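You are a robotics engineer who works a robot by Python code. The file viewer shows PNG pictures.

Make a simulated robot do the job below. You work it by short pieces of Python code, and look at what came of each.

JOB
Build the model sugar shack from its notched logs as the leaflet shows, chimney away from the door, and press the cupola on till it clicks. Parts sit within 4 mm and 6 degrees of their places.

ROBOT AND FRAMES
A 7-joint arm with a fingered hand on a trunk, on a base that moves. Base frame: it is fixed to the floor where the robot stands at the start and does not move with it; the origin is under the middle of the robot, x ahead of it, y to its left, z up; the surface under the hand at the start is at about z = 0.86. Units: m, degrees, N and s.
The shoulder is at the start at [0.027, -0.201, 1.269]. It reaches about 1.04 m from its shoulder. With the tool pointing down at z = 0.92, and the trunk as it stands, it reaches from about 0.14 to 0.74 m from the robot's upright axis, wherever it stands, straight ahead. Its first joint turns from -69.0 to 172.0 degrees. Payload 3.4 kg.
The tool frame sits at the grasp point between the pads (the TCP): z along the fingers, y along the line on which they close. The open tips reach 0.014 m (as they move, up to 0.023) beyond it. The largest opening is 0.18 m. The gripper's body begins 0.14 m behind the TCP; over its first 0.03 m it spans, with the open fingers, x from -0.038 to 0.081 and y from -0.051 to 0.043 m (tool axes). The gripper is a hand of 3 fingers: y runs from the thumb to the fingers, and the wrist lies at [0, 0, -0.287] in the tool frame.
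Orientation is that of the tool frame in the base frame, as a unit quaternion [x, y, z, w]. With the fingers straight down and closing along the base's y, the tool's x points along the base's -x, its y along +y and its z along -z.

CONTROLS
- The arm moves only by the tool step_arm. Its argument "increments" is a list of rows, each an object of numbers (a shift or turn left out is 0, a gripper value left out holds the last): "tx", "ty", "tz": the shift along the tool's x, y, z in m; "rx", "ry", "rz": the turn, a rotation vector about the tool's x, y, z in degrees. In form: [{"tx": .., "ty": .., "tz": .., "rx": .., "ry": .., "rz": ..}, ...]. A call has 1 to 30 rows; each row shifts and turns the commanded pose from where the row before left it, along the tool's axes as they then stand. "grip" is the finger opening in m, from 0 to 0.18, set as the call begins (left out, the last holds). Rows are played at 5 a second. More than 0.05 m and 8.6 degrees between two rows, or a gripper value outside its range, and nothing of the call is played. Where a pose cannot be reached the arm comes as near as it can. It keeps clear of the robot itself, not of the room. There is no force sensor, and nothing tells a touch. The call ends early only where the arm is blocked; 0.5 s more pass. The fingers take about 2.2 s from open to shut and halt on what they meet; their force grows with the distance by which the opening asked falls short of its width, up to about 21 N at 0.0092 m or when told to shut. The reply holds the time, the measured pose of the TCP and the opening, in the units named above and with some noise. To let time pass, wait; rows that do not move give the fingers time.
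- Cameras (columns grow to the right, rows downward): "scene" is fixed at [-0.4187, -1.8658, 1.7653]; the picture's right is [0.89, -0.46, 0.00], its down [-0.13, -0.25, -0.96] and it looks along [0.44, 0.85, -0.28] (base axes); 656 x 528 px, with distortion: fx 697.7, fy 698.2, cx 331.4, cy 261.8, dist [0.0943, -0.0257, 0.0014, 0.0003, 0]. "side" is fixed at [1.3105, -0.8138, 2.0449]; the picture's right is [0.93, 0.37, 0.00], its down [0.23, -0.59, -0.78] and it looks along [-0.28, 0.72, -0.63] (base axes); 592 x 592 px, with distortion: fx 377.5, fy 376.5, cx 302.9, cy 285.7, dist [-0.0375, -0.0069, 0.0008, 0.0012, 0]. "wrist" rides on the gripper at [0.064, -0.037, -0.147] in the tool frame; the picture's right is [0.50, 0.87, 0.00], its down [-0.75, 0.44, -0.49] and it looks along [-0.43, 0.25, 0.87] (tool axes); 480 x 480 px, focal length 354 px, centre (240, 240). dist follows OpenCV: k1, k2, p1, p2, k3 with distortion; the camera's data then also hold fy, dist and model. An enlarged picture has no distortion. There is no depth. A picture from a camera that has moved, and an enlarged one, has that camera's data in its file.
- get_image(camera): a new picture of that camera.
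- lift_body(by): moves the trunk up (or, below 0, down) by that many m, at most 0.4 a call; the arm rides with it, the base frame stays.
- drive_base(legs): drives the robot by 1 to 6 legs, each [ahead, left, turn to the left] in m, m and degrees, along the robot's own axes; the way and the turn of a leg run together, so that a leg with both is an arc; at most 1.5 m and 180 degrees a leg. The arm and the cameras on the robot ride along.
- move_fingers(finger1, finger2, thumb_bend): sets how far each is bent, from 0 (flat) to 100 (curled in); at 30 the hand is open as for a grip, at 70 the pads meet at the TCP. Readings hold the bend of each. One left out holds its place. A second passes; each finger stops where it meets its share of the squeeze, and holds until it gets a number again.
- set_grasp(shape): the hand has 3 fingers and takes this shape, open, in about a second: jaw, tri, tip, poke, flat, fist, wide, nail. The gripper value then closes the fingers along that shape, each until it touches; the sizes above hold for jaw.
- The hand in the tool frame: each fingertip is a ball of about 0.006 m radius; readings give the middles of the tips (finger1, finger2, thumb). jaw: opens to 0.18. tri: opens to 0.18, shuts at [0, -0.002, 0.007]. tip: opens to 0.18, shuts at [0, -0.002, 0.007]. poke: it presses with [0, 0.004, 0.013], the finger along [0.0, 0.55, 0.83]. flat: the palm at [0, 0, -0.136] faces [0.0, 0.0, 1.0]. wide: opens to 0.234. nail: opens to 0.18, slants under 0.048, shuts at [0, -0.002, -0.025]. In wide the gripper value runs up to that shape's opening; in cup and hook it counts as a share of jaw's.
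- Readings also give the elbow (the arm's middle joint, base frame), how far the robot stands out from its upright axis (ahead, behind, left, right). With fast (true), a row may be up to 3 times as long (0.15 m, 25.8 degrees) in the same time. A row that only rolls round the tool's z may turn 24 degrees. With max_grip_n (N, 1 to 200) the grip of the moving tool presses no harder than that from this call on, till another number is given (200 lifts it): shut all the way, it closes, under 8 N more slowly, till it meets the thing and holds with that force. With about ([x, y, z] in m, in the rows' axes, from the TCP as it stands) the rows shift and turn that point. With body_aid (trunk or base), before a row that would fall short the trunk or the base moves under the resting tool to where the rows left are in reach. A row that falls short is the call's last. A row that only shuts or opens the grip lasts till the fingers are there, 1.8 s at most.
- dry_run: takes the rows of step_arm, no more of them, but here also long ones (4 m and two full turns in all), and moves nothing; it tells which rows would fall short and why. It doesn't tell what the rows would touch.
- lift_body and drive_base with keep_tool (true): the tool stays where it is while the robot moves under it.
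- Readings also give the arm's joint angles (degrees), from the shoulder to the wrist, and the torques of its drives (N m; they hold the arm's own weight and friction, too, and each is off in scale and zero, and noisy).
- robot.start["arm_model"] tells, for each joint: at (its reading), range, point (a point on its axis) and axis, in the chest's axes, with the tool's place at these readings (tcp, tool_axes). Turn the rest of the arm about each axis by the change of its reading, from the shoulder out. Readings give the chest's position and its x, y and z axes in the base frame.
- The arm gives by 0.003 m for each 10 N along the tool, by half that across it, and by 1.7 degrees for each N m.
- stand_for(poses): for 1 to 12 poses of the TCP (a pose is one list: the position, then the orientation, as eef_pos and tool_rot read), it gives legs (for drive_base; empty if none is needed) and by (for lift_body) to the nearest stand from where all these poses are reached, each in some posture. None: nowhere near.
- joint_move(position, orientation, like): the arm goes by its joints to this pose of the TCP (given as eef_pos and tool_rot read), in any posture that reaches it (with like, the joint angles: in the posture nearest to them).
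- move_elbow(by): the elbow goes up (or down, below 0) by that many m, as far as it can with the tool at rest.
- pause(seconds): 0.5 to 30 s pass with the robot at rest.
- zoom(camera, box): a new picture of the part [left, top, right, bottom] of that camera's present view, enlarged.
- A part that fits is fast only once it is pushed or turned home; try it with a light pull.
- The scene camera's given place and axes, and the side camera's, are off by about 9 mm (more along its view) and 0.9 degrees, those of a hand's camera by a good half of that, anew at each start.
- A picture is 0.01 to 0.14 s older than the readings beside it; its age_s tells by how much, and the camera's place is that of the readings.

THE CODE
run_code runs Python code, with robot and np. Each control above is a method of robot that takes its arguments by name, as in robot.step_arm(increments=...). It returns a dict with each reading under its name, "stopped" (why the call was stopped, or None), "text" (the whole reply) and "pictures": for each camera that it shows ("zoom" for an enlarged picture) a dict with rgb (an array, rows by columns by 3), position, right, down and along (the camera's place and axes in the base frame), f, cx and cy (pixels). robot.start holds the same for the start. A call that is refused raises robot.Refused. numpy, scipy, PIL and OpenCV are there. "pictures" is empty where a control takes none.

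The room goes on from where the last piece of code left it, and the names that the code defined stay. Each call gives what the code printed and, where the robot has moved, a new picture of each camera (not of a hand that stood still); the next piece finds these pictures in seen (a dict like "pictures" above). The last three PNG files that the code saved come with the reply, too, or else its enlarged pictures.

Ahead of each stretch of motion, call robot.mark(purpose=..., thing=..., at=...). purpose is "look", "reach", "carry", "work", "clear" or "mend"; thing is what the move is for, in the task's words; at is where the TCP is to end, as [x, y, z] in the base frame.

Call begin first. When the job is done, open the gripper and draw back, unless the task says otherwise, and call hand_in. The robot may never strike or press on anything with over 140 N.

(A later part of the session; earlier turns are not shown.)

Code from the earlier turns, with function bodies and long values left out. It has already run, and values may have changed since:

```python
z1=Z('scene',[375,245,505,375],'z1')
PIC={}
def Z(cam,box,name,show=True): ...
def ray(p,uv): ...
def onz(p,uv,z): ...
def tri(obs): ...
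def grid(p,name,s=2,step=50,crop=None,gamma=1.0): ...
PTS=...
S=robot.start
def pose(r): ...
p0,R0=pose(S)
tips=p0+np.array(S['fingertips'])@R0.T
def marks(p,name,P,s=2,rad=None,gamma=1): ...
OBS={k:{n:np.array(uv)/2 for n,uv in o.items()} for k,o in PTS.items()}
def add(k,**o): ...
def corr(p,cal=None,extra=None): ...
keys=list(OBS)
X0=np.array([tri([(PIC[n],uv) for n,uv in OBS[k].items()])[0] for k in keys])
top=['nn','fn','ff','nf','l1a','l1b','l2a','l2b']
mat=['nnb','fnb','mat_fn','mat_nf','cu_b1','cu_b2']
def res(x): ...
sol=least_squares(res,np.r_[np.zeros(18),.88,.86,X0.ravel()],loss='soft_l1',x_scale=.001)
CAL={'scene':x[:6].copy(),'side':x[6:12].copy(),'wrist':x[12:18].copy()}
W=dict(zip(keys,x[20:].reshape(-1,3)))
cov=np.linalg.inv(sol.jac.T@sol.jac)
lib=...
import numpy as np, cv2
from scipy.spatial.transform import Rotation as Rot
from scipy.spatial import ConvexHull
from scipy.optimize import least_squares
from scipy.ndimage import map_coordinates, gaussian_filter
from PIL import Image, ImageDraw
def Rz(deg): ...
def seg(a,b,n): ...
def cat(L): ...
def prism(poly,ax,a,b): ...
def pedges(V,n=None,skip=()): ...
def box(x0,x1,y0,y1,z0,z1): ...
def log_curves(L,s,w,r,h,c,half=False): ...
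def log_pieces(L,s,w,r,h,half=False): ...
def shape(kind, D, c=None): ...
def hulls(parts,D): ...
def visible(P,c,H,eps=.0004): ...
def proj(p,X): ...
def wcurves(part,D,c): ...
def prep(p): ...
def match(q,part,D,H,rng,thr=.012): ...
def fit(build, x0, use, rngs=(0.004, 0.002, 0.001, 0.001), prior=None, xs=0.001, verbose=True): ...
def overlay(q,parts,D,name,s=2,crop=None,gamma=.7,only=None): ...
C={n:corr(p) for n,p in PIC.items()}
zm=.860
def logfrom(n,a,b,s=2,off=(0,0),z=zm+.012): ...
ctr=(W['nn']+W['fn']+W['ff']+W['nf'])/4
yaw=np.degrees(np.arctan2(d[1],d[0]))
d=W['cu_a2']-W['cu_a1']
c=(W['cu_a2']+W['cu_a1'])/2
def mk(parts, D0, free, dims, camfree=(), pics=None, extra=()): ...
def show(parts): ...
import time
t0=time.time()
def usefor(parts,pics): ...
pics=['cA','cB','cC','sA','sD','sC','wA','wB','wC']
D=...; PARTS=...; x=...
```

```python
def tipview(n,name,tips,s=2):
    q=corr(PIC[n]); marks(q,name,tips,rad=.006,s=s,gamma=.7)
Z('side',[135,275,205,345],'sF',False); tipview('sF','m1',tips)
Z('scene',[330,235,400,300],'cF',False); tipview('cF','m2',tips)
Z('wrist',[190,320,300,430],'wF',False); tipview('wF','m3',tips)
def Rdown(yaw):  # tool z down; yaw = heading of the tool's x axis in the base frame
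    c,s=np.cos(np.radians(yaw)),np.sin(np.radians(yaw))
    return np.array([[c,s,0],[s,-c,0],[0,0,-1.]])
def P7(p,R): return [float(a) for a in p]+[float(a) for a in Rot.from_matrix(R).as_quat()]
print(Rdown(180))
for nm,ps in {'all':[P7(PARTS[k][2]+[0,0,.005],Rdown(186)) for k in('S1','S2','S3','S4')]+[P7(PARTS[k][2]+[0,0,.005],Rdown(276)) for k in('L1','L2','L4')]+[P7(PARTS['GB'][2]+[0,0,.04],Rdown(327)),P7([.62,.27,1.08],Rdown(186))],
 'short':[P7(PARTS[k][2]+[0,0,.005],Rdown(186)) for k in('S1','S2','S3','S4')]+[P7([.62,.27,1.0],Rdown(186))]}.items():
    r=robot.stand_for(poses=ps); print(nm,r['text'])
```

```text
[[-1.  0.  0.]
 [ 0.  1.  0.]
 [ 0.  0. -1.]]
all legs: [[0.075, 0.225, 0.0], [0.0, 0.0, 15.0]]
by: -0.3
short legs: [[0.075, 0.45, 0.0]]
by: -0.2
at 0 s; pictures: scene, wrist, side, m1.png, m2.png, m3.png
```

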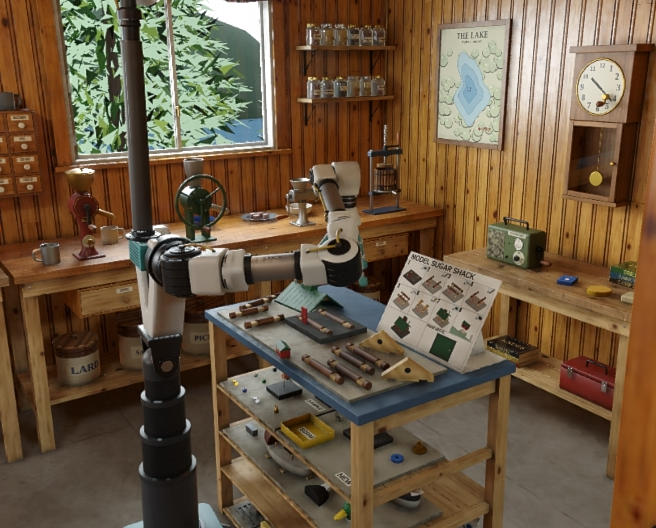

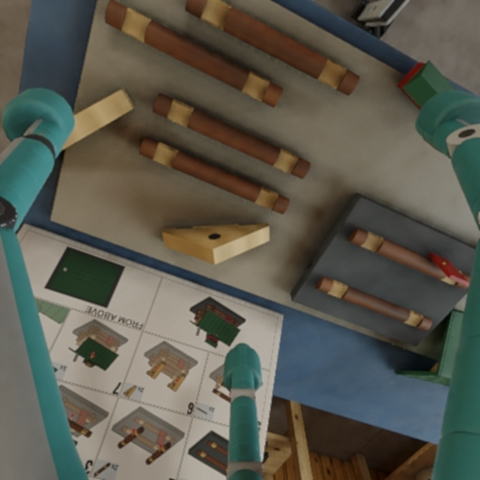

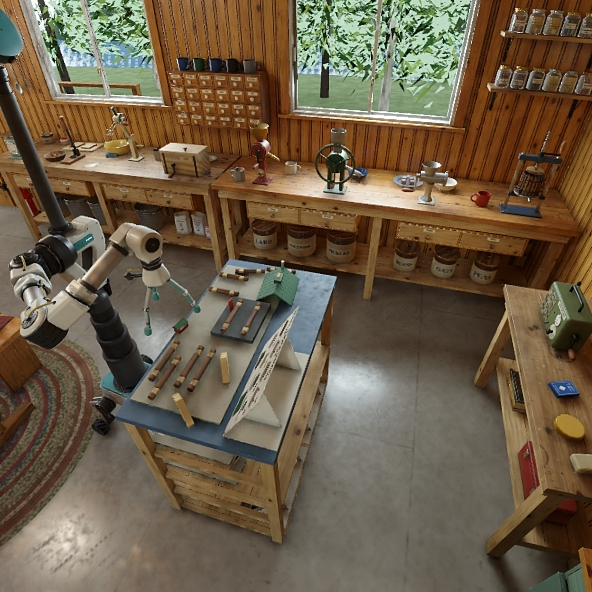

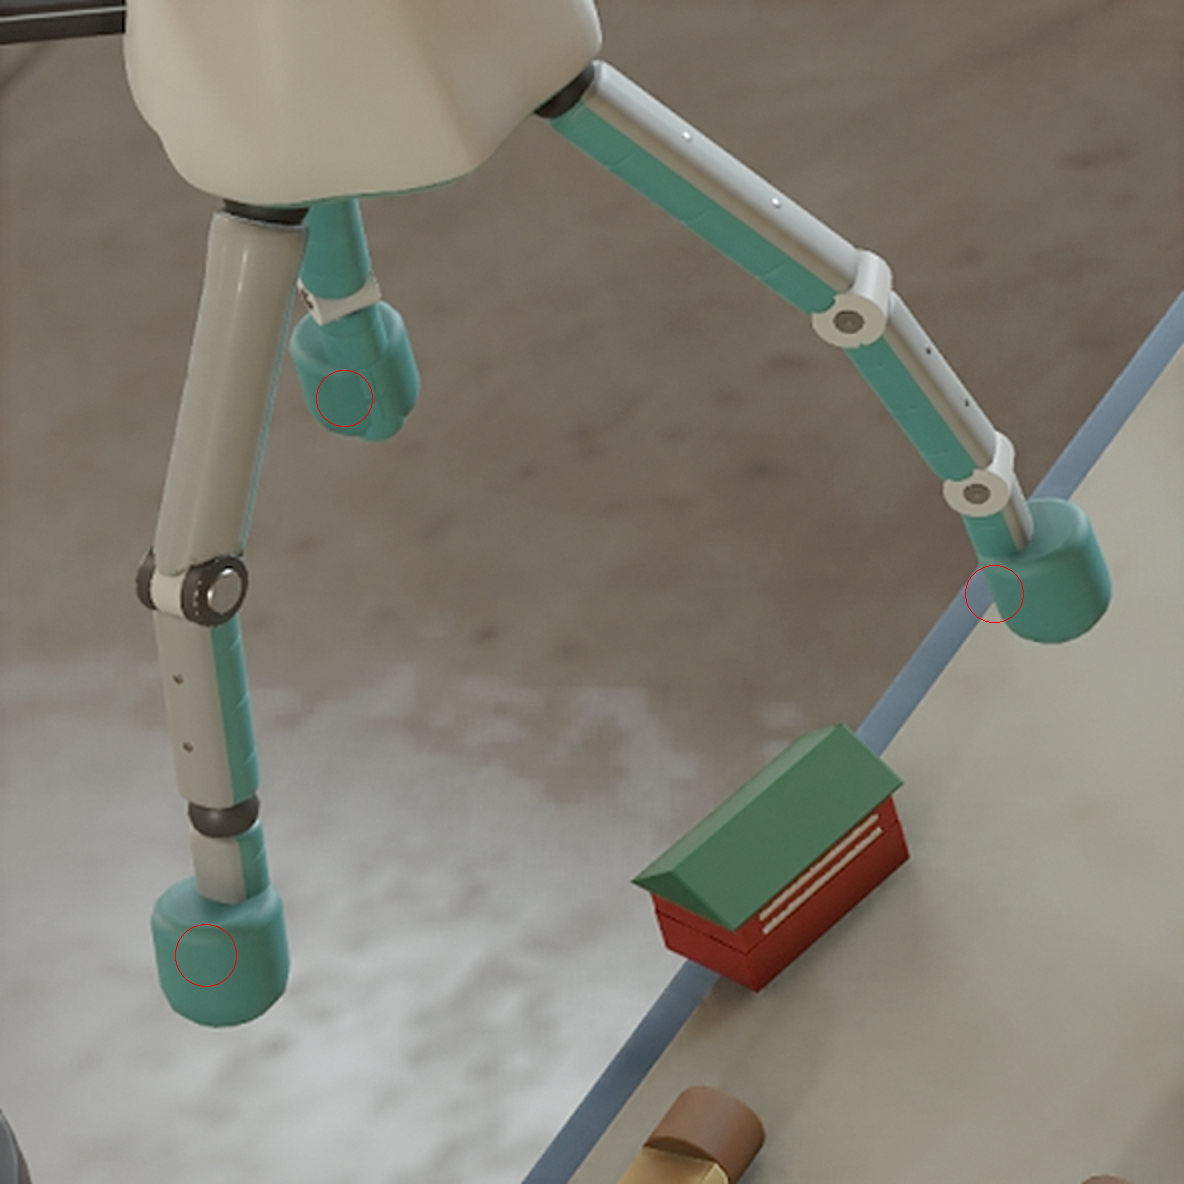

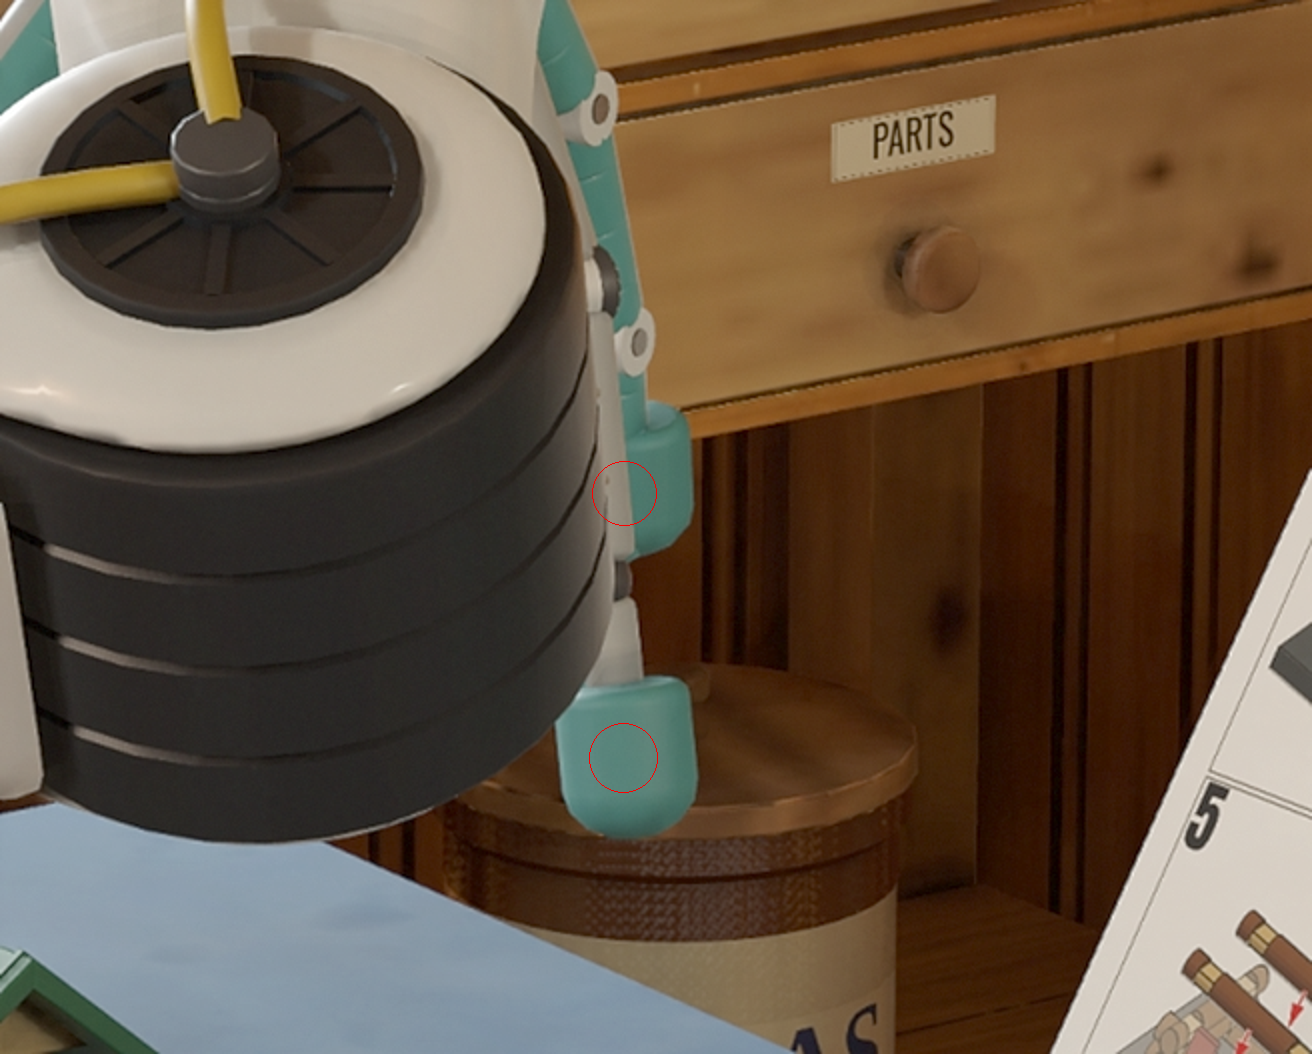

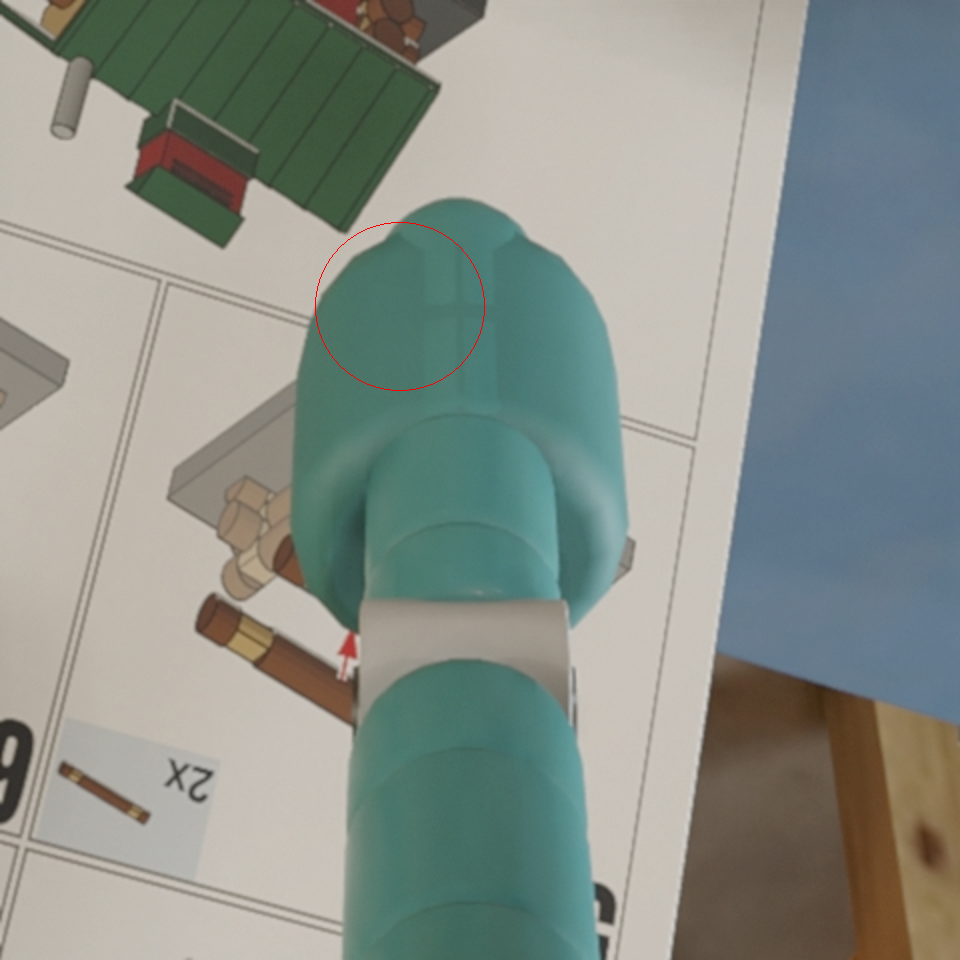

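```python
Z('side',[40,280,260,500],'sG',False); grid(PIC['sG'],'m1',gamma=.6)
Z('scene',[100,330,346,528],'cG',False); grid(PIC['cG'],'m2',gamma=.6)
Z('side',[255,280,305,330],'sH',False); grid(PIC['sH'],'m3',gamma=.6)
```

```text
at 0 s; pictures: m1.png, m2.png, m3.png
```

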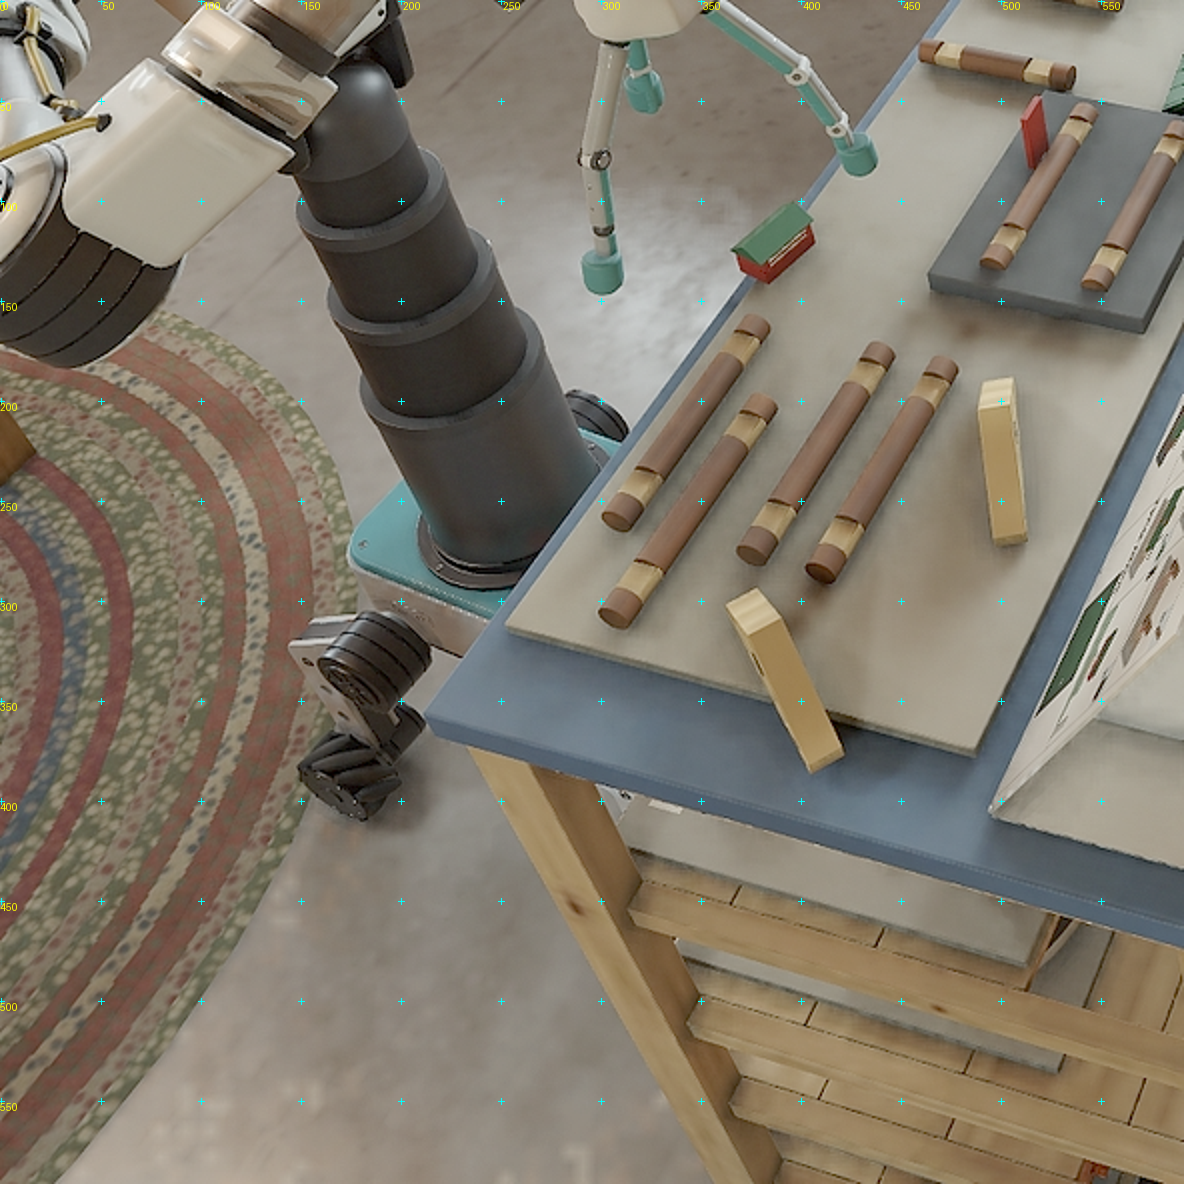

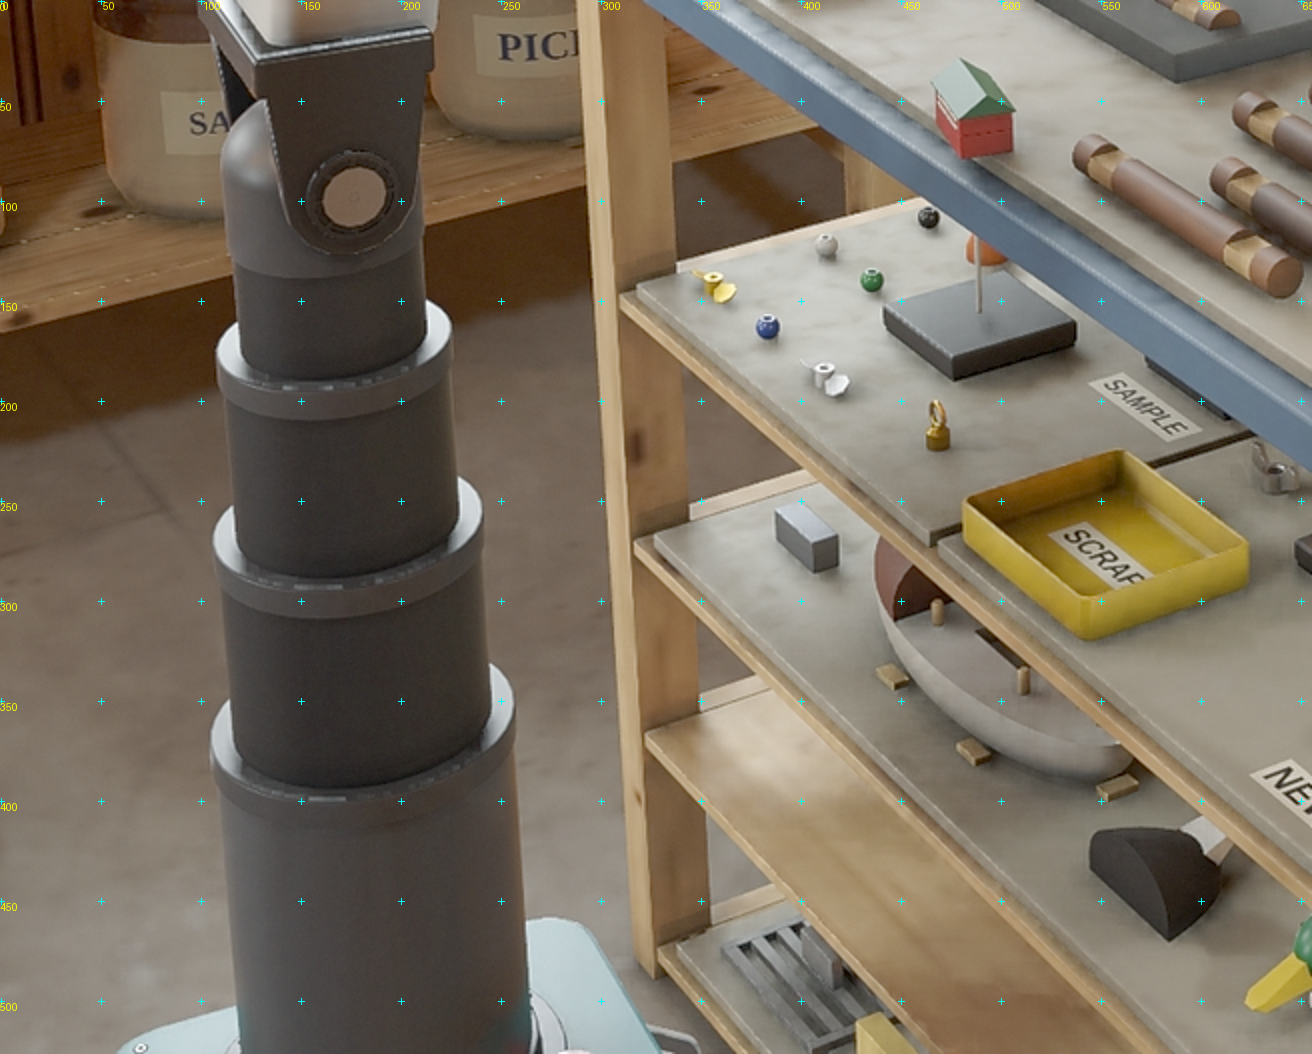

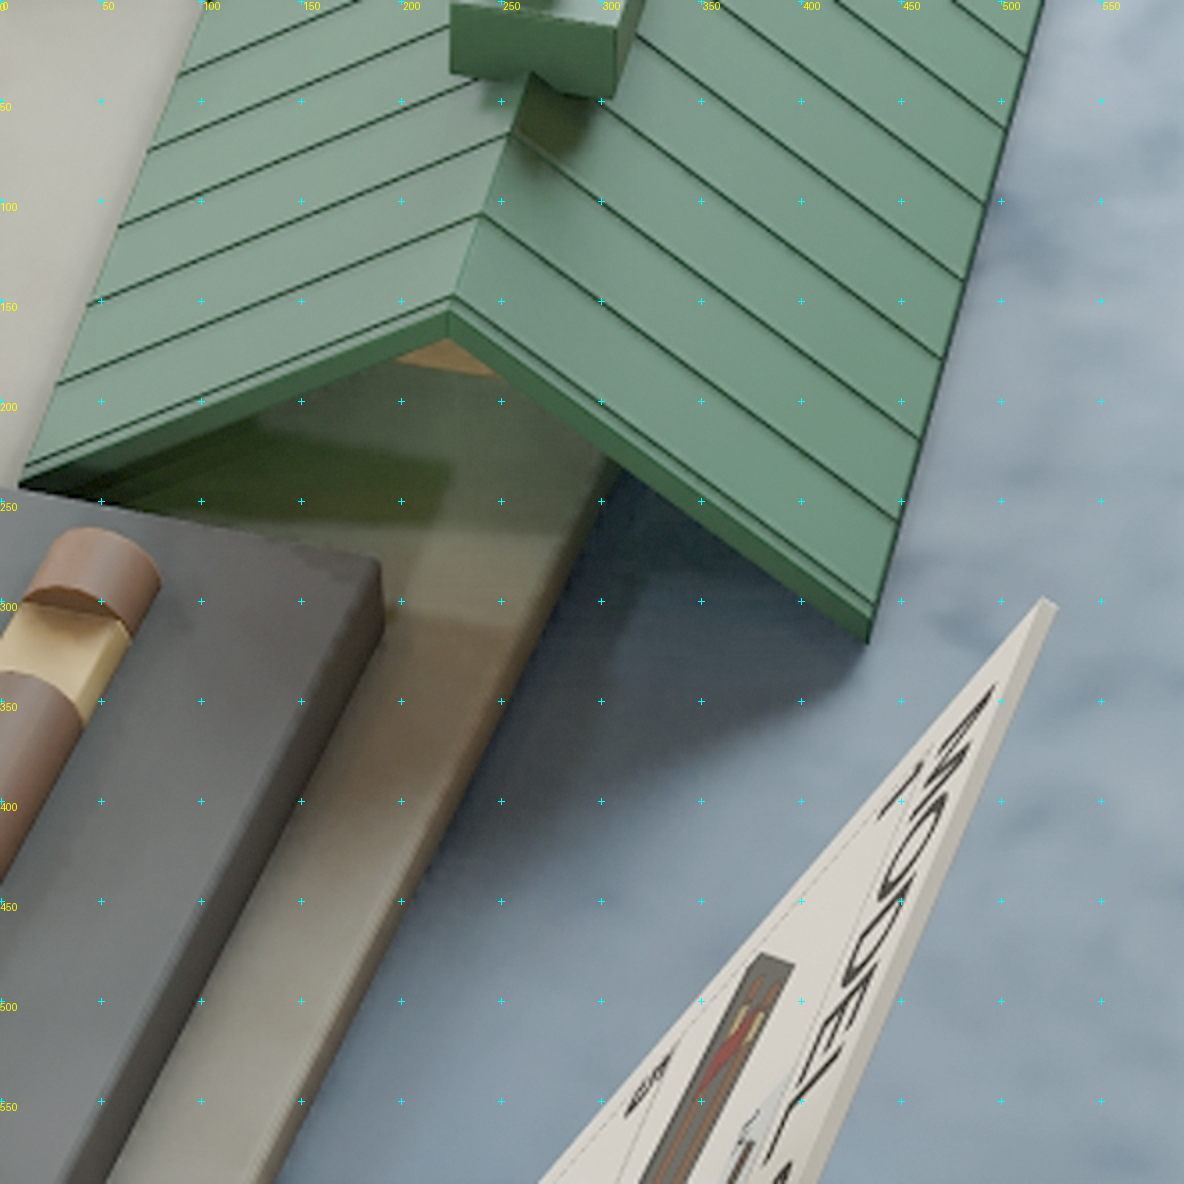

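```python
C={n:corr(p) for n,p in PIC.items()}
Rc=Rz(6.1)
print('table corners',Rc.T@onz(C['sG'],np.array([425,712])/2,.849),Rc.T@onz(C['sE'],np.array([388,97])/3+[0,20],.849))
print('leg foot',Rc.T@onz(C['cG'],np.array([655,978])/2,0))
print('rear wheel',onz(C['sG'],np.array([345,785])/2,.05))
z1['cam']='scene'; print('leaflet top',tri([(corr(z1),(213,26)),(C['sH'],(523,299))]), 'foot',onz(C['sG'],np.array([992,810])/2,.852))
print('mat',[Rc.T@W[k] for k in('mat_fn','mat_nf')],'S4',Rc.T@PARTS['S4'][2])
# keel under the roof
kind,Rr,tr=PARTS['roof']
for xk in(-.09,-.085,-.08,-.06):
    o=[]
    for n,uv in(('sH',(397,359)),('sH',(500,375)),('cA',(603,318)),('cA',(690,301))):
        a,d=ray(C[n],np.array(uv)/2);a=Rr.T@(a-tr);d=Rr.T@d;o.append((a+d*(xk-a[0])/d[0])[1:])
    print(xk,np.array(o).ravel())
AM=S['arm_model'];q0=np.array(AM['at']);QR=np.array(AM['range']);AP=np.array(AM['point']);AX=np.array(AM['axis']);AX/=np.linalg.norm(AX,axis=1)[:,None]
T0=np.array(AM['tcp']);TR0=np.array(AM['tool_axes']).T
def fk(q):
    R=np.eye(3);t=np.zeros(3);pts=[]
    for i in range(7):
        pts.append(R@AP[i]+t);Ri=Rot.from_rotvec(AX[i]*np.radians(q[i]-q0[i])).as_matrix()
        t=t+R@(AP[i]-Ri@AP[i]);R=R@Ri
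    return R@T0+t,R@TR0,np.array(pts)
def ik(p,R,cp,cR,qs,w=.0004):
    p=cR.T@(p-cp);R=cR.T@R
    def f(q):
        a,B,_=fk(q);m=np.maximum(0,np.abs(q-QR.mean(1))-(np.diff(QR)[:,0]/2-25))
        return np.r_[(a-p)*10,Rot.from_matrix(B@R.T).as_rotvec()*2,(q-qs)*w*.05,m*w]
    s=least_squares(f,np.clip(qs,QR[:,0]+.01,QR[:,1]-.01),bounds=(QR[:,0],QR[:,1]),max_nfev=60)
    return s.x,np.linalg.norm(s.fun[:3])/10,np.degrees(np.linalg.norm(s.fun[3:6])/2)
cR0=np.array(S['chest axes']).T;cp0=np.array(S['chest position'])
print(cR0@fk(q0)[0]+cp0)
TG={'S1':(PARTS['S1'][2],186),'S4':(PARTS['S4'][2],191),'S4up':(PARTS['S4'][2]+[0,0,.16],191),'plate':(np.array([.62,.27,.89]),186),'L4':(PARTS['L4'][2],276),'L4b':(PARTS['L4'][2],96),'L2':(PARTS['L2'][2],276),'GB':(PARTS['GB'][2]+[0,0,.035],147),'GBup':(PARTS['GB'][2]+[0,0,.15],147),'roofup':(np.array([.686,.463,1.07]),102),'cup':(PARTS['cup'][2]+[0,0,.015],82),'top':(np.array([.62,.2,1.09]),96)}
for bx,by,h,dz in((0,.32,30,0),(0,.32,30,-.1),(0.03,.33,20,-.08),(0,.3,36,-.08)):
    cR=Rz(h)@cR0;cp=np.array([bx,by,dz])+Rz(h)@cp0;print(bx,by,h,dz)
    for k,(p,y) in TG.items():
        q,e,a=ik(p,Rdown(y),cp,cR,q0);print('  ',k,q.round(0),round(e,4),round(a,1),(cR@fk(q)[2][3]+cp).round(2))
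```

```text
table corners [ 0.3808 -0.4277  0.849 ] [0.3799 0.5775 0.849 ]
leg foot [0.3787 0.5072 0.    ]
rear wheel [-0.1863 -0.1977  0.05  ]
leaflet top (array([0.928 , 0.1291, 1.1168]), [0.0007176545115715713, 0.0007176545115714099]) foot [ 0.8239 -0.3047  0.852 ]
mat [array([ 0.7608, -0.3585,  0.8592]), array([0.3982, 0.5088, 0.8596])] S4 [0.6923 0.5373 0.8604]
-0.09 [ 0.014  -0.0301 -0.0068 -0.0299  0.0073 -0.0309 -0.0282 -0.0309]
-0.085 [ 0.0151 -0.0345 -0.0058 -0.0344  0.0031 -0.0328 -0.0325 -0.0328]
-0.08 [ 0.0162 -0.039  -0.0048 -0.0389 -0.0011 -0.0348 -0.0367 -0.0347]
-0.06 [ 0.0205 -0.057  -0.0009 -0.0569 -0.0178 -0.0424 -0.0538 -0.0424]
[ 0.5288 -0.116   1.1692]
0 0.32 30 0
   S1 [ 61.  62. -78. 138.  69. -90.   9.] 0.0 0.0 [ 0.45 -0.03  1.17]
   S4 [ 76.  17. -83.  68.  75. -87. -20.] 0.0 0.0 [0.48 0.27 1.17]
   S4up [ 97.  19. -93.  72.  95. -90. -17.] 0.0 0.0 [0.49 0.27 1.3 ]
   plate [ 65.  66. -72. 114.  78. -88. -20.] 0.0 0.0 [ 0.44 -0.05  1.2 ]
   L4 [  71.  101.  -91.  103.   89.  -69. -154.] 0.0 0.0 [ 0.28 -0.19  1.28]
   L4b [ 67. 102. -87. 103.  90. -69.  26.] 0.0 0.0 [ 0.28 -0.19  1.29]
   L2 [  71.  119.  -97.  113.   90.  -63. -163.] 0.0 0.0 [ 0.17 -0.22  1.32]
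   GB [ 77.  97. -93.  69.  98. -75. -57.] 0.0 0.0 [ 0.3  -0.18  1.27]
   GBup [ 70. 100. -70.  71.  94. -90. -56.] 0.0 0.0 [ 0.29 -0.19  1.29]
   roofup [104.  37. -97.  83. 100. -92.  64.] 0.0 0.0 [0.5  0.14 1.34]
   cup [ 146.  137. -144.  144.   65. -115.   59.] 0.0155 5.3 [ 0.15 -0.15  1.04]
   top [ 128.   74. -116.  115.  103.  -95.   64.] 0.0 0.0 [ 0.41 -0.1   1.34]
0 0.32 30 -0.1
   S1 [ 88.  64. -89. 142.  88. -90.  12.] 0.0 0.0 [ 0.46 -0.03  1.16]
   S4 [ 88.  19. -88.  73.  87. -90. -17.] 0.0 0.0 [0.5  0.27 1.15]
   S4up [ 112.   15. -104.   67.  111.  -90.  -22.] 0.0 0.0 [0.47 0.28 1.29]
   plate [ 94.  68. -91. 116.  91. -90. -19.] 0.0 0.0 [ 0.45 -0.06  1.18]
   L4 [  87.  104.  -88.  106.   90.  -87. -155.] 0.0 0.0 [ 0.26 -0.2   1.17]
   L4b [ 84. 104. -86. 106.  91. -87.  25.] 0.0 0.0 [ 0.26 -0.2   1.18]
   L2 [  89.  123.  -91.  115.   90.  -87. -164.] 0.0 0.0 [ 0.14 -0.23  1.18]
   GB [ 81. 100. -80.  71.  92. -90. -56.] 0.0 0.0 [ 0.29 -0.19  1.18]
   GBup [  48.  100.  -37.   66.   92. -102.  -57.] 0.0 0.0 [ 0.3  -0.18  1.22]
   roofup [ 117.   32. -103.   76.  111.  -96.   60.] 0.0 0.0 [0.48 0.16 1.31]
   cup [ -1. 147. -38. 144. 131. -29.  43.] 0.0149 7.5 [ 0.27 -0.02  1.48]
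   top [ 146.   67. -125.  108.  114. -100.   61.] 0.0 0.0 [ 0.4  -0.08  1.3 ]
0.03 0.33 20 -0.08
   S1 [ 85.  53. -89. 141.  84. -90.  12.] 0.0 0.0 [ 0.46 -0.03  1.16]
   S4 [ 85.   7. -87.  70.  84. -90. -18.] 0.0 0.0 [0.49 0.27 1.15]
   S4up [108.   5. -99.  66. 108. -90. -21.] 0.0 0.0 [0.47 0.28 1.3 ]
   plate [ 88.  57. -88. 115.  88. -90. -18.] 0.0 0.0 [ 0.45 -0.06  1.18]
   L4 [  78.   94.  -82.  107.   89.  -85. -153.] 0.0 0.0 [ 0.26 -0.21  1.19]
   L4b [ 79.  94. -83. 107.  89. -85.  27.] 0.0 0.0 [ 0.26 -0.21  1.19]
   L2 [  83.  113.  -89.  116.   90.  -82. -163.] 0.0 0.0 [ 0.14 -0.24  1.21]
   GB [ 79.  90. -79.  73.  90. -89. -54.] 0.0 0.0 [ 0.29 -0.2   1.19]
   GBup [ 138.   87. -123.   70.   87. -104.  -55.] 0.0 0.0 [ 0.3  -0.19  1.21]
   roofup [ 117.   21. -106.   76.  115.  -90.   59.] 0.0 0.0 [0.48 0.16 1.34]
   cup [-12. 147. -25. 144. 127. -26.  47.] 0.016 8.1 [ 0.3  -0.02  1.49]
   top [ 137.   58. -118.  110.  115.  -94.   60.] 0.0 0.0 [ 0.39 -0.09  1.34]
0 0.3 36 -0.08
   S1 [ 81.  69. -85. 143.  84. -90.  15.] 0.0 0.0 [ 0.48 -0.03  1.16]
   S4 [ 85.  24. -86.  75.  84. -90. -15.] 0.0 0.0 [0.51 0.26 1.15]
   S4up [ 108.   22. -100.   71.  105.  -92.  -17.] 0.0 0.0 [0.5  0.27 1.29]
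   plate [ 84.  75. -84. 119.  88. -90. -16.] 0.0 0.0 [ 0.46 -0.06  1.18]
   L4 [  86.  112.  -91.  109.   90.  -83. -153.] 0.0 0.0 [ 0.26 -0.21  1.2 ]
   L4b [ 86. 112. -91. 109.  90. -83.  27.] 0.0 0.0 [ 0.26 -0.21  1.2 ]
   L2 [  83.  131.  -92.  118.   91.  -80. -163.] 0.0 0.0 [ 0.14 -0.23  1.22]
   GB [ 88. 109. -89.  76.  92. -88. -53.] 0.0 0.0 [ 0.29 -0.21  1.2 ]
   GBup [ 52. 112. -56.  73. 104. -92. -56.] 0.0 0.0 [ 0.29 -0.19  1.28]
   roofup [ 120.   39. -110.   81.  112.  -92.   63.] 0.0 0.0 [0.5  0.15 1.33]
   cup [ -5. 147. -45. 144. 137. -22.  37.] 0.0178 9.4 [0.32 0.   1.5 ]
   top [ 147.   76. -124.  113.  110. -104.   66.] 0.0 0.0 [ 0.42 -0.1   1.28]
at 0 s; pictures: none, as the robot has not moved
```

```python
for a in(2,20,30,40,50,60,70,130,135,140,144):
    q=q0.copy();q[3]=a;P=fk(q)[2];print(a,round(np.linalg.norm(P[5]-P[1]),3),end='; ')
print()
TG['cupup']=(PARTS['cup'][2]+[0.01,0,.07],82); TG['S1up']=(PARTS['S1'][2]+[0,0,.1],186)
for bx,by,h,dz in((-.01,.335,18,0),(-.02,.34,20,0),(0.0,.35,14,0),(-.02,.34,20,-.05)):
    cR=Rz(h)@cR0;cp=np.array([bx,by,dz])+Rz(h)@cp0;print(bx,by,h,dz,'shoulder',cR@AP[1]+cp,'base front u',(Rc.T@[bx,by,0])[0]+.255*np.cos(np.radians(h-6.1))+.235*np.sin(np.radians(h-6.1)))
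    for k,(p,y) in TG.items():
        if k in('L4b','plate','top'): continue
        q,e,a=ik(p,Rdown(y),cp,cR,np.array([85,60,-85,110,85,-90,0.]));print('  ',k,q.round(0),round(e,4),round(a,1),(cR@fk(q)[2][3]+cp).round(2))
```

```text
2 0.745; 20 0.755; 30 0.752; 40 0.743; 50 0.729; 60 0.709; 70 0.684; 130 0.434; 135 0.406; 140 0.378; 144 0.355; 
-0.01 0.335 18 0 shoulder [0.0782 0.1513 1.2689] base front u 0.32363285922546753
   S1 [ 69.  49. -85. 131.  71. -90.   3.] 0.0 0.0 [ 0.4  -0.03  1.17]
   S4 [ 81.  -1. -92.  51.  83. -82. -30.] 0.0 0.0 [0.42 0.31 1.2 ]
   S4up [ 97.   1. -93.  56.  96. -90. -28.] 0.0 0.0 [0.43 0.3  1.3 ]
   L4 [  85.   83. -100.   94.   88.  -74. -156.] 0.0 0.0 [ 0.27 -0.19  1.26]
   L2 [  65.  101.  -86.  106.   89.  -68. -163.] 0.0 0.0 [ 0.16 -0.23  1.29]
   GB [ 77.  77. -85.  55.  93. -80. -60.] 0.0 0.0 [ 0.3  -0.16  1.24]
   GBup [ 108.   78. -108.   58.   94.  -91.  -60.] 0.0 0.0 [ 0.3  -0.17  1.29]
   roofup [104.  19. -99.  68. 103. -90.  55.] 0.0 0.0 [0.46 0.18 1.35]
   cup [ 109.   98. -130.  144.   70.  -79.   74.] 0.0013 0.5 [ 0.17 -0.22  1.24]
   cupup [ 143.  104. -147.  144.   80.  -95.   71.] 0.003 1.2 [ 0.17 -0.22  1.19]
   S1up [ 89.  51. -90. 134.  88. -90.   5.] 0.0 0.0 [ 0.42 -0.03  1.26]
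-0.02 0.34 20 0 shoulder [0.0746 0.1595 1.2689] base front u 0.3202293181562509
   S1 [ 68.  53. -83. 131.  71. -90.   1.] 0.0 0.0 [ 0.4  -0.03  1.17]
   S4 [ 81.   2. -91.  52.  82. -83. -30.] 0.0 0.0 [0.42 0.31 1.2 ]
   S4up [ 97.   4. -94.  57.  96. -90. -28.] 0.0 0.0 [0.43 0.3  1.3 ]
   L4 [  83.   85.  -97.   93.   88.  -74. -158.] 0.0 0.0 [ 0.27 -0.18  1.26]
   L2 [  70.  103.  -90.  104.   89.  -69. -164.] 0.0 0.0 [ 0.16 -0.22  1.29]
   GB [ 76.  77. -85.  51.  94. -80. -63.] 0.0 0.0 [ 0.31 -0.15  1.24]
   GBup [ 108.   78. -108.   54.   94.  -91.  -62.] 0.0 0.0 [ 0.3  -0.15  1.29]
   roofup [ 105.   21. -100.   68.  103.  -90.   54.] 0.0 0.0 [0.45 0.18 1.35]
   cup [  83.  100. -106.  144.   71.  -75.   74.] 0.0 0.0 [ 0.17 -0.21  1.26]
   cupup [ 126.  104. -132.  144.   79.  -92.   71.] 0.0011 0.4 [ 0.16 -0.21  1.21]
   S1up [ 89.  54. -89. 134.  88. -90.   4.] 0.0 0.0 [ 0.41 -0.03  1.26]
0.0 0.35 14 0 shoulder [0.0752 0.1606 1.2689] base front u 0.3220718064121798
   S1 [ 70.  47. -87. 131.  71. -90.   1.] 0.0 0.0 [ 0.4  -0.03  1.17]
   S4 [ 81.  -4. -92.  53.  83. -82. -30.] 0.0 0.0 [0.43 0.31 1.2 ]
   S4up [ 97.  -2. -93.  58.  96. -90. -28.] 0.0 0.0 [0.44 0.3  1.3 ]
   L4 [  88.   79. -102.   93.   89.  -74. -158.] 0.0 0.0 [ 0.27 -0.18  1.26]
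   L2 [  63.   97.  -82.  104.   88.  -70. -165.] 0.0 0.0 [ 0.16 -0.22  1.28]
   GB [ 78.  71. -84.  51.  91. -81. -63.] 0.0 0.0 [ 0.31 -0.15  1.23]
   GBup [ 104.   72. -104.   54.   94.  -90.  -62.] 0.0 0.0 [ 0.3  -0.15  1.29]
   roofup [104.  16. -98.  69. 103. -90.  54.] 0.0 0.0 [0.45 0.18 1.35]
   cup [  78.   94. -101.  144.   71.  -75.   74.] 0.0 0.0 [ 0.17 -0.21  1.26]
   cupup [ 117.   96. -125.  144.   81.  -86.   71.] 0.0012 0.5 [ 0.16 -0.21  1.25]
   S1up [ 89.  48. -90. 134.  88. -90.   4.] 0.0 0.0 [ 0.41 -0.03  1.26]
-0.02 0.34 20 -0.05 shoulder [0.0746 0.1595 1.2189] base front u 0.3202293181562509
   S1 [ 78.  54. -87. 133.  80. -90.   3.] 0.0 0.0 [ 0.41 -0.03  1.16]
   S4 [ 84.   3. -89.  56.  84. -87. -28.] 0.0 0.0 [0.43 0.3  1.17]
   S4up [104.   2. -99.  55. 105. -90. -30.] 0.0 0.0 [0.42 0.3  1.3 ]
   L4 [  84.   86.  -91.   94.   89.  -82. -158.] 0.0 0.0 [ 0.26 -0.18  1.21]
   L2 [  75.  105.  -87.  106.   90.  -77. -165.] 0.0 0.0 [ 0.14 -0.22  1.24]
   GB [ 82.  78. -84.  54.  90. -86. -62.] 0.0 0.0 [ 0.3  -0.15  1.21]
   GBup [ 124.   76. -123.   52.   97.  -94.  -63.] 0.0 0.0 [ 0.3  -0.15  1.27]
   roofup [ 112.   19. -106.   65.  112.  -90.   51.] 0.0 0.0 [0.44 0.19 1.34]
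   cup [ 146.  112. -147.  144.   77. -102.   69.] 0.0039 1.5 [ 0.15 -0.2   1.1 ]
   cupup [ 10. 122. -27. 144. 100. -56.  68.] 0.0023 1.0 [ 0.19 -0.15  1.41]
   S1up [100.  54. -92. 133.  97. -90.   4.] 0.0 0.0 [ 0.41 -0.03  1.26]
at 0 s; pictures: none, as the robot has not moved
```

```python
def readings(n=8):
    L=[robot.get_image(camera='wrist') for _ in range(n)]
    P=np.array([r['eef_pos'] for r in L]);Q=Rot.from_quat([r['tool_rot'] for r in L]);F=np.array([r['fingertips'] for r in L])
    return P,Q,F,L
P,Q,F,L=readings()
print(P.std(0),np.degrees((Q*Q.mean().inv()).as_rotvec().std(0)),F.std(0).ravel()); print(L[0]['text']); print(P.mean(0),Q.mean().as_quat())
for r in L[:4]:
    w=r['pictures']['wrist'];p,R=pose(r);print(R.T@(w['position']-p),R.T@w['right'],R.T@w['along'])
START=(P.mean(0),Q.mean().as_matrix(),F.mean(0))
robot.mark(purpose='reach',thing='short log',at=[0.531,0.371,1.166])
r=robot.drive_base(legs=[[0.033,0.340,16]]); print(r['text'])
```

```text
Traceback (most recent call last):
  File "code16", line 6, in <module>
    P,Q,F,L=readings()
            ~~~~~~~~^^
  File "code16", line 4, in readings
    P=np.array([r['eef_pos'] for r in L]);Q=Rot.from_quat([r['tool_rot'] for r in L]);F=np.array([r['fingertips'] for r in L])
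                ~^^^^^^^^^^^
KeyError: 'eef_pos'
at 0 s; pictures: none, as the robot has not moved
```

```python
L=[robot.get_image(camera='wrist') for _ in range(4)]
print(L[0].keys(),L[0]['text'])
for r in L:
    w=r['pictures']['wrist'];print(w['position'],w['right'],w['along'],w['age_s'])
w=S['pictures']['wrist'];print(w['position'],w['right'],w['along']);print(R0.T@(w['position']-p0),R0.T@w['right'],R0.T@w['down'],R0.T@w['along'])
print([m for m in dir(robot) if not m.startswith('_')])
```

```text
dict_keys(['stopped', 'text', 'taken', 'pictures']) taken
[ 0.4705 -0.1554  1.3131] [-0.4982  0.8671  0.0007] [ 0.4271  0.246  -0.8701] 0.036
[ 0.4705 -0.1554  1.3131] [-0.4982  0.8671  0.0007] [ 0.4271  0.246  -0.8701] 0.036
[ 0.4705 -0.1554  1.3131] [-0.4982  0.8671  0.0007] [ 0.4271  0.246  -0.8701] 0.036
[ 0.4705 -0.1554  1.3131] [-0.4982  0.8671  0.0007] [ 0.4271  0.246  -0.8701] 0.036
[ 0.4705 -0.1554  1.3131] [-0.4982  0.8671  0.0007] [ 0.4271  0.246  -0.8701]
[ 0.0614 -0.0354 -0.147 ] [0.4999 0.8661 0.001 ] [-0.7537  0.4356 -0.492 ] [-0.4266  0.2451  0.8706]
['Refused', 'start']
at 0 s; pictures: none, as the robot has not moved
```

```python
robot.mark(purpose='reach',thing='short log',at=[0.531,0.371,1.166])
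r=robot.drive_base(legs=[[0.033,0.340,16]]); print(r['text'])
LAST=r
w=robot.get_image(camera='wrist')['pictures']['wrist'];p,R=pose(r)
print(w['position'],R.T@(w['position']-p),R.T@w['right'],R.T@w['down'],R.T@w['along'])
```

```text
time: 2.8
eef_pos: [0.5311, 0.371, 1.1658]
tool_rot: [-0.135, 0.991, 0.001, -0.001]
grip_width: 0.1801
shape: jaw
bend: [30.0, 30.0, 30.0]
fingertips: [[0.0824, 0.048, 0.007], [-0.0834, 0.0478, 0.0069], [-0.0002, -0.0965, 0.0067]]
joint angles: [94.2, 35.3, -64.1, 108.2, 101.6, -115.3, -13.9]
joint torques: [24.39, -1.01, 8.56, 0.63, -0.58, 0.23, 0.19]
elbow: [0.436, 0.0526, 1.3006]
trunk travel left (down, up): [-0.375, 0.167]
robot x, y, heading: [-0.0109, 0.348, 15.4]
stands out: [0.625, 0.263, 0.256, 0.484]
chest position: [-0.0007, 0.3409, 1.2691]
chest axes: [[0.9634, 0.2668, -0.0272], [-0.2668, 0.9637, 0.0035], [0.0271, 0.0039, 0.9996]]
[0.4808 0.3188 1.3126] [ 0.0627 -0.0365 -0.1468] [ 0.4983  0.867  -0.0008] [-0.7551  0.4335 -0.492 ] [-0.4262  0.2458  0.8705]
at 3 s; pictures: scene, wrist, side
```

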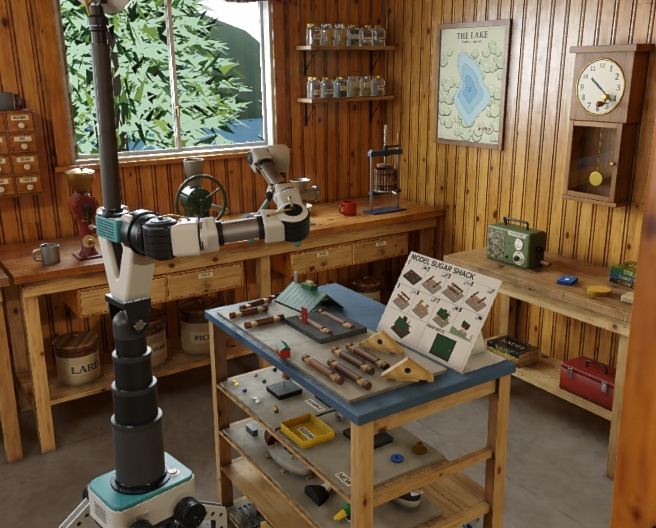

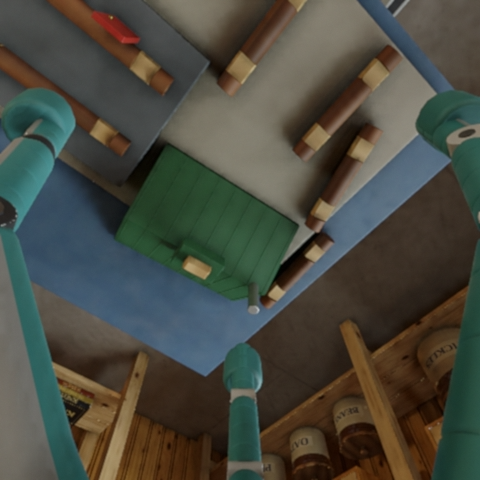

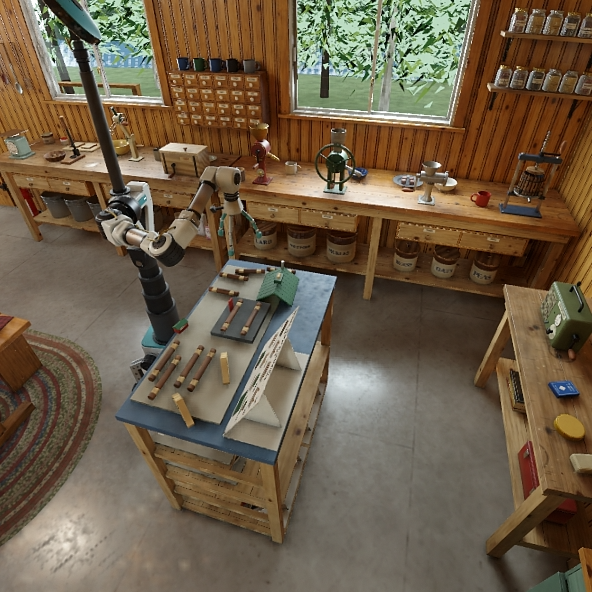

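```python
lib2=r'''
def fit(build,x0,use,rngs=(.004,.002,.001,.001),prior=None,xs=1e-3,verbose=True,reshape=False):
    x=np.array(x0,float)
    for rng in rngs:
        parts,D,cams=build(x);H=hulls(parts,D);M=[]
        for n,k in use:
            idx,tg,nn=match(cams[n],parts[k],D,H,rng)
            if len(idx)>3:
                kind,R,t=parts[k];M.append((n,k,idx,tg,nn,shape(kind,D,R.T@(cams[n]['position']-t))[0][idx]))
        def res(x):
            parts,D,cams=build(x);r=[]
            for n,k,idx,tg,nn,PL in M:
                q=cams[n];P=wcurves(parts[k],D,q['position'])[0][idx] if reshape else PL@parts[k][1].T+parts[k][2]
                r.append(((proj(q,P)-tg)*nn).sum(1)/q.get('sig',1.))
            r=np.concatenate(r);r=np.sign(r)*np.sqrt(np.log1p(r*r))
            return np.r_[r,prior(x)] if prior else r
        s=least_squares(res,x,x_scale=xs,max_nfev=12);x=s.x
    n=sum(len(m[2]) for m in M)
    if verbose: print('fit n',n,'median px',round(float(np.median(np.abs(s.fun[:n]))),2),{m[0]+':'+m[1]:len(m[2]) for m in M} if len(M)<10 else '')
    return x,s
_HC={}
def hulls(parts,D):
    H=[];key=tuple(round(float(v),4) for v in D.values())
    for k,(kind,R,t) in parts.items():
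        if (kind,key) not in _HC: _HC[kind,key]=[np.unique(np.round(ConvexHull(V).equations,6),axis=0) for V in shape(kind,D)]
        for E in _HC[kind,key]:
            N=E[:,:3]@R.T;H.append(np.c_[N,E[:,3]-N@t])
    return H
'''
open('lib2.py','w').write(lib2); exec(lib2)
def snap(cam,box,name,sig=None):
    p=prep(Z(cam,[int(round(b)) for b in box],name,False))
    if sig: p['sig']=sig
    return p
snap('wrist',[0,0,240,240],'w1a',1.3);snap('wrist',[200,0,440,240],'w1b',1.3);snap('wrist',[110,110,350,350],'w1c',1.3)
snap('scene',[245,262,354,349],'c1')
# joint fit: all parts, all cameras
pics=['cA','cB','cC','c1','sA','sD','sC','wA','wB','wC','w1a','w1b','w1c']
t0=time.time()
b,x0,pr=mk(PARTS,D,{},[],camfree=['wrist'],pics=['w1a','w1b','w1c'])
x,s=fit(b,x0,usefor(list(PARTS),['w1a','w1b','w1c']),prior=pr,rngs=(.012,.008,.004,.002,.001)); print(x[:3]*1000,np.degrees(x[3:]),time.time()-t0)
P_,D_,C_=b(x); calw1=x.copy()
overlay(C_['w1c'],PARTS,D,'o1'); overlay(C_['w1b'],PARTS,D,'o2')
```

```text
fit n 1363 median px 0.36 
[ 3.6099  2.1061 -3.6296] [ 0.2667  0.3832 -0.4094] 2.9102890491485596
at 3 s; pictures: o1.png, o2.png
```

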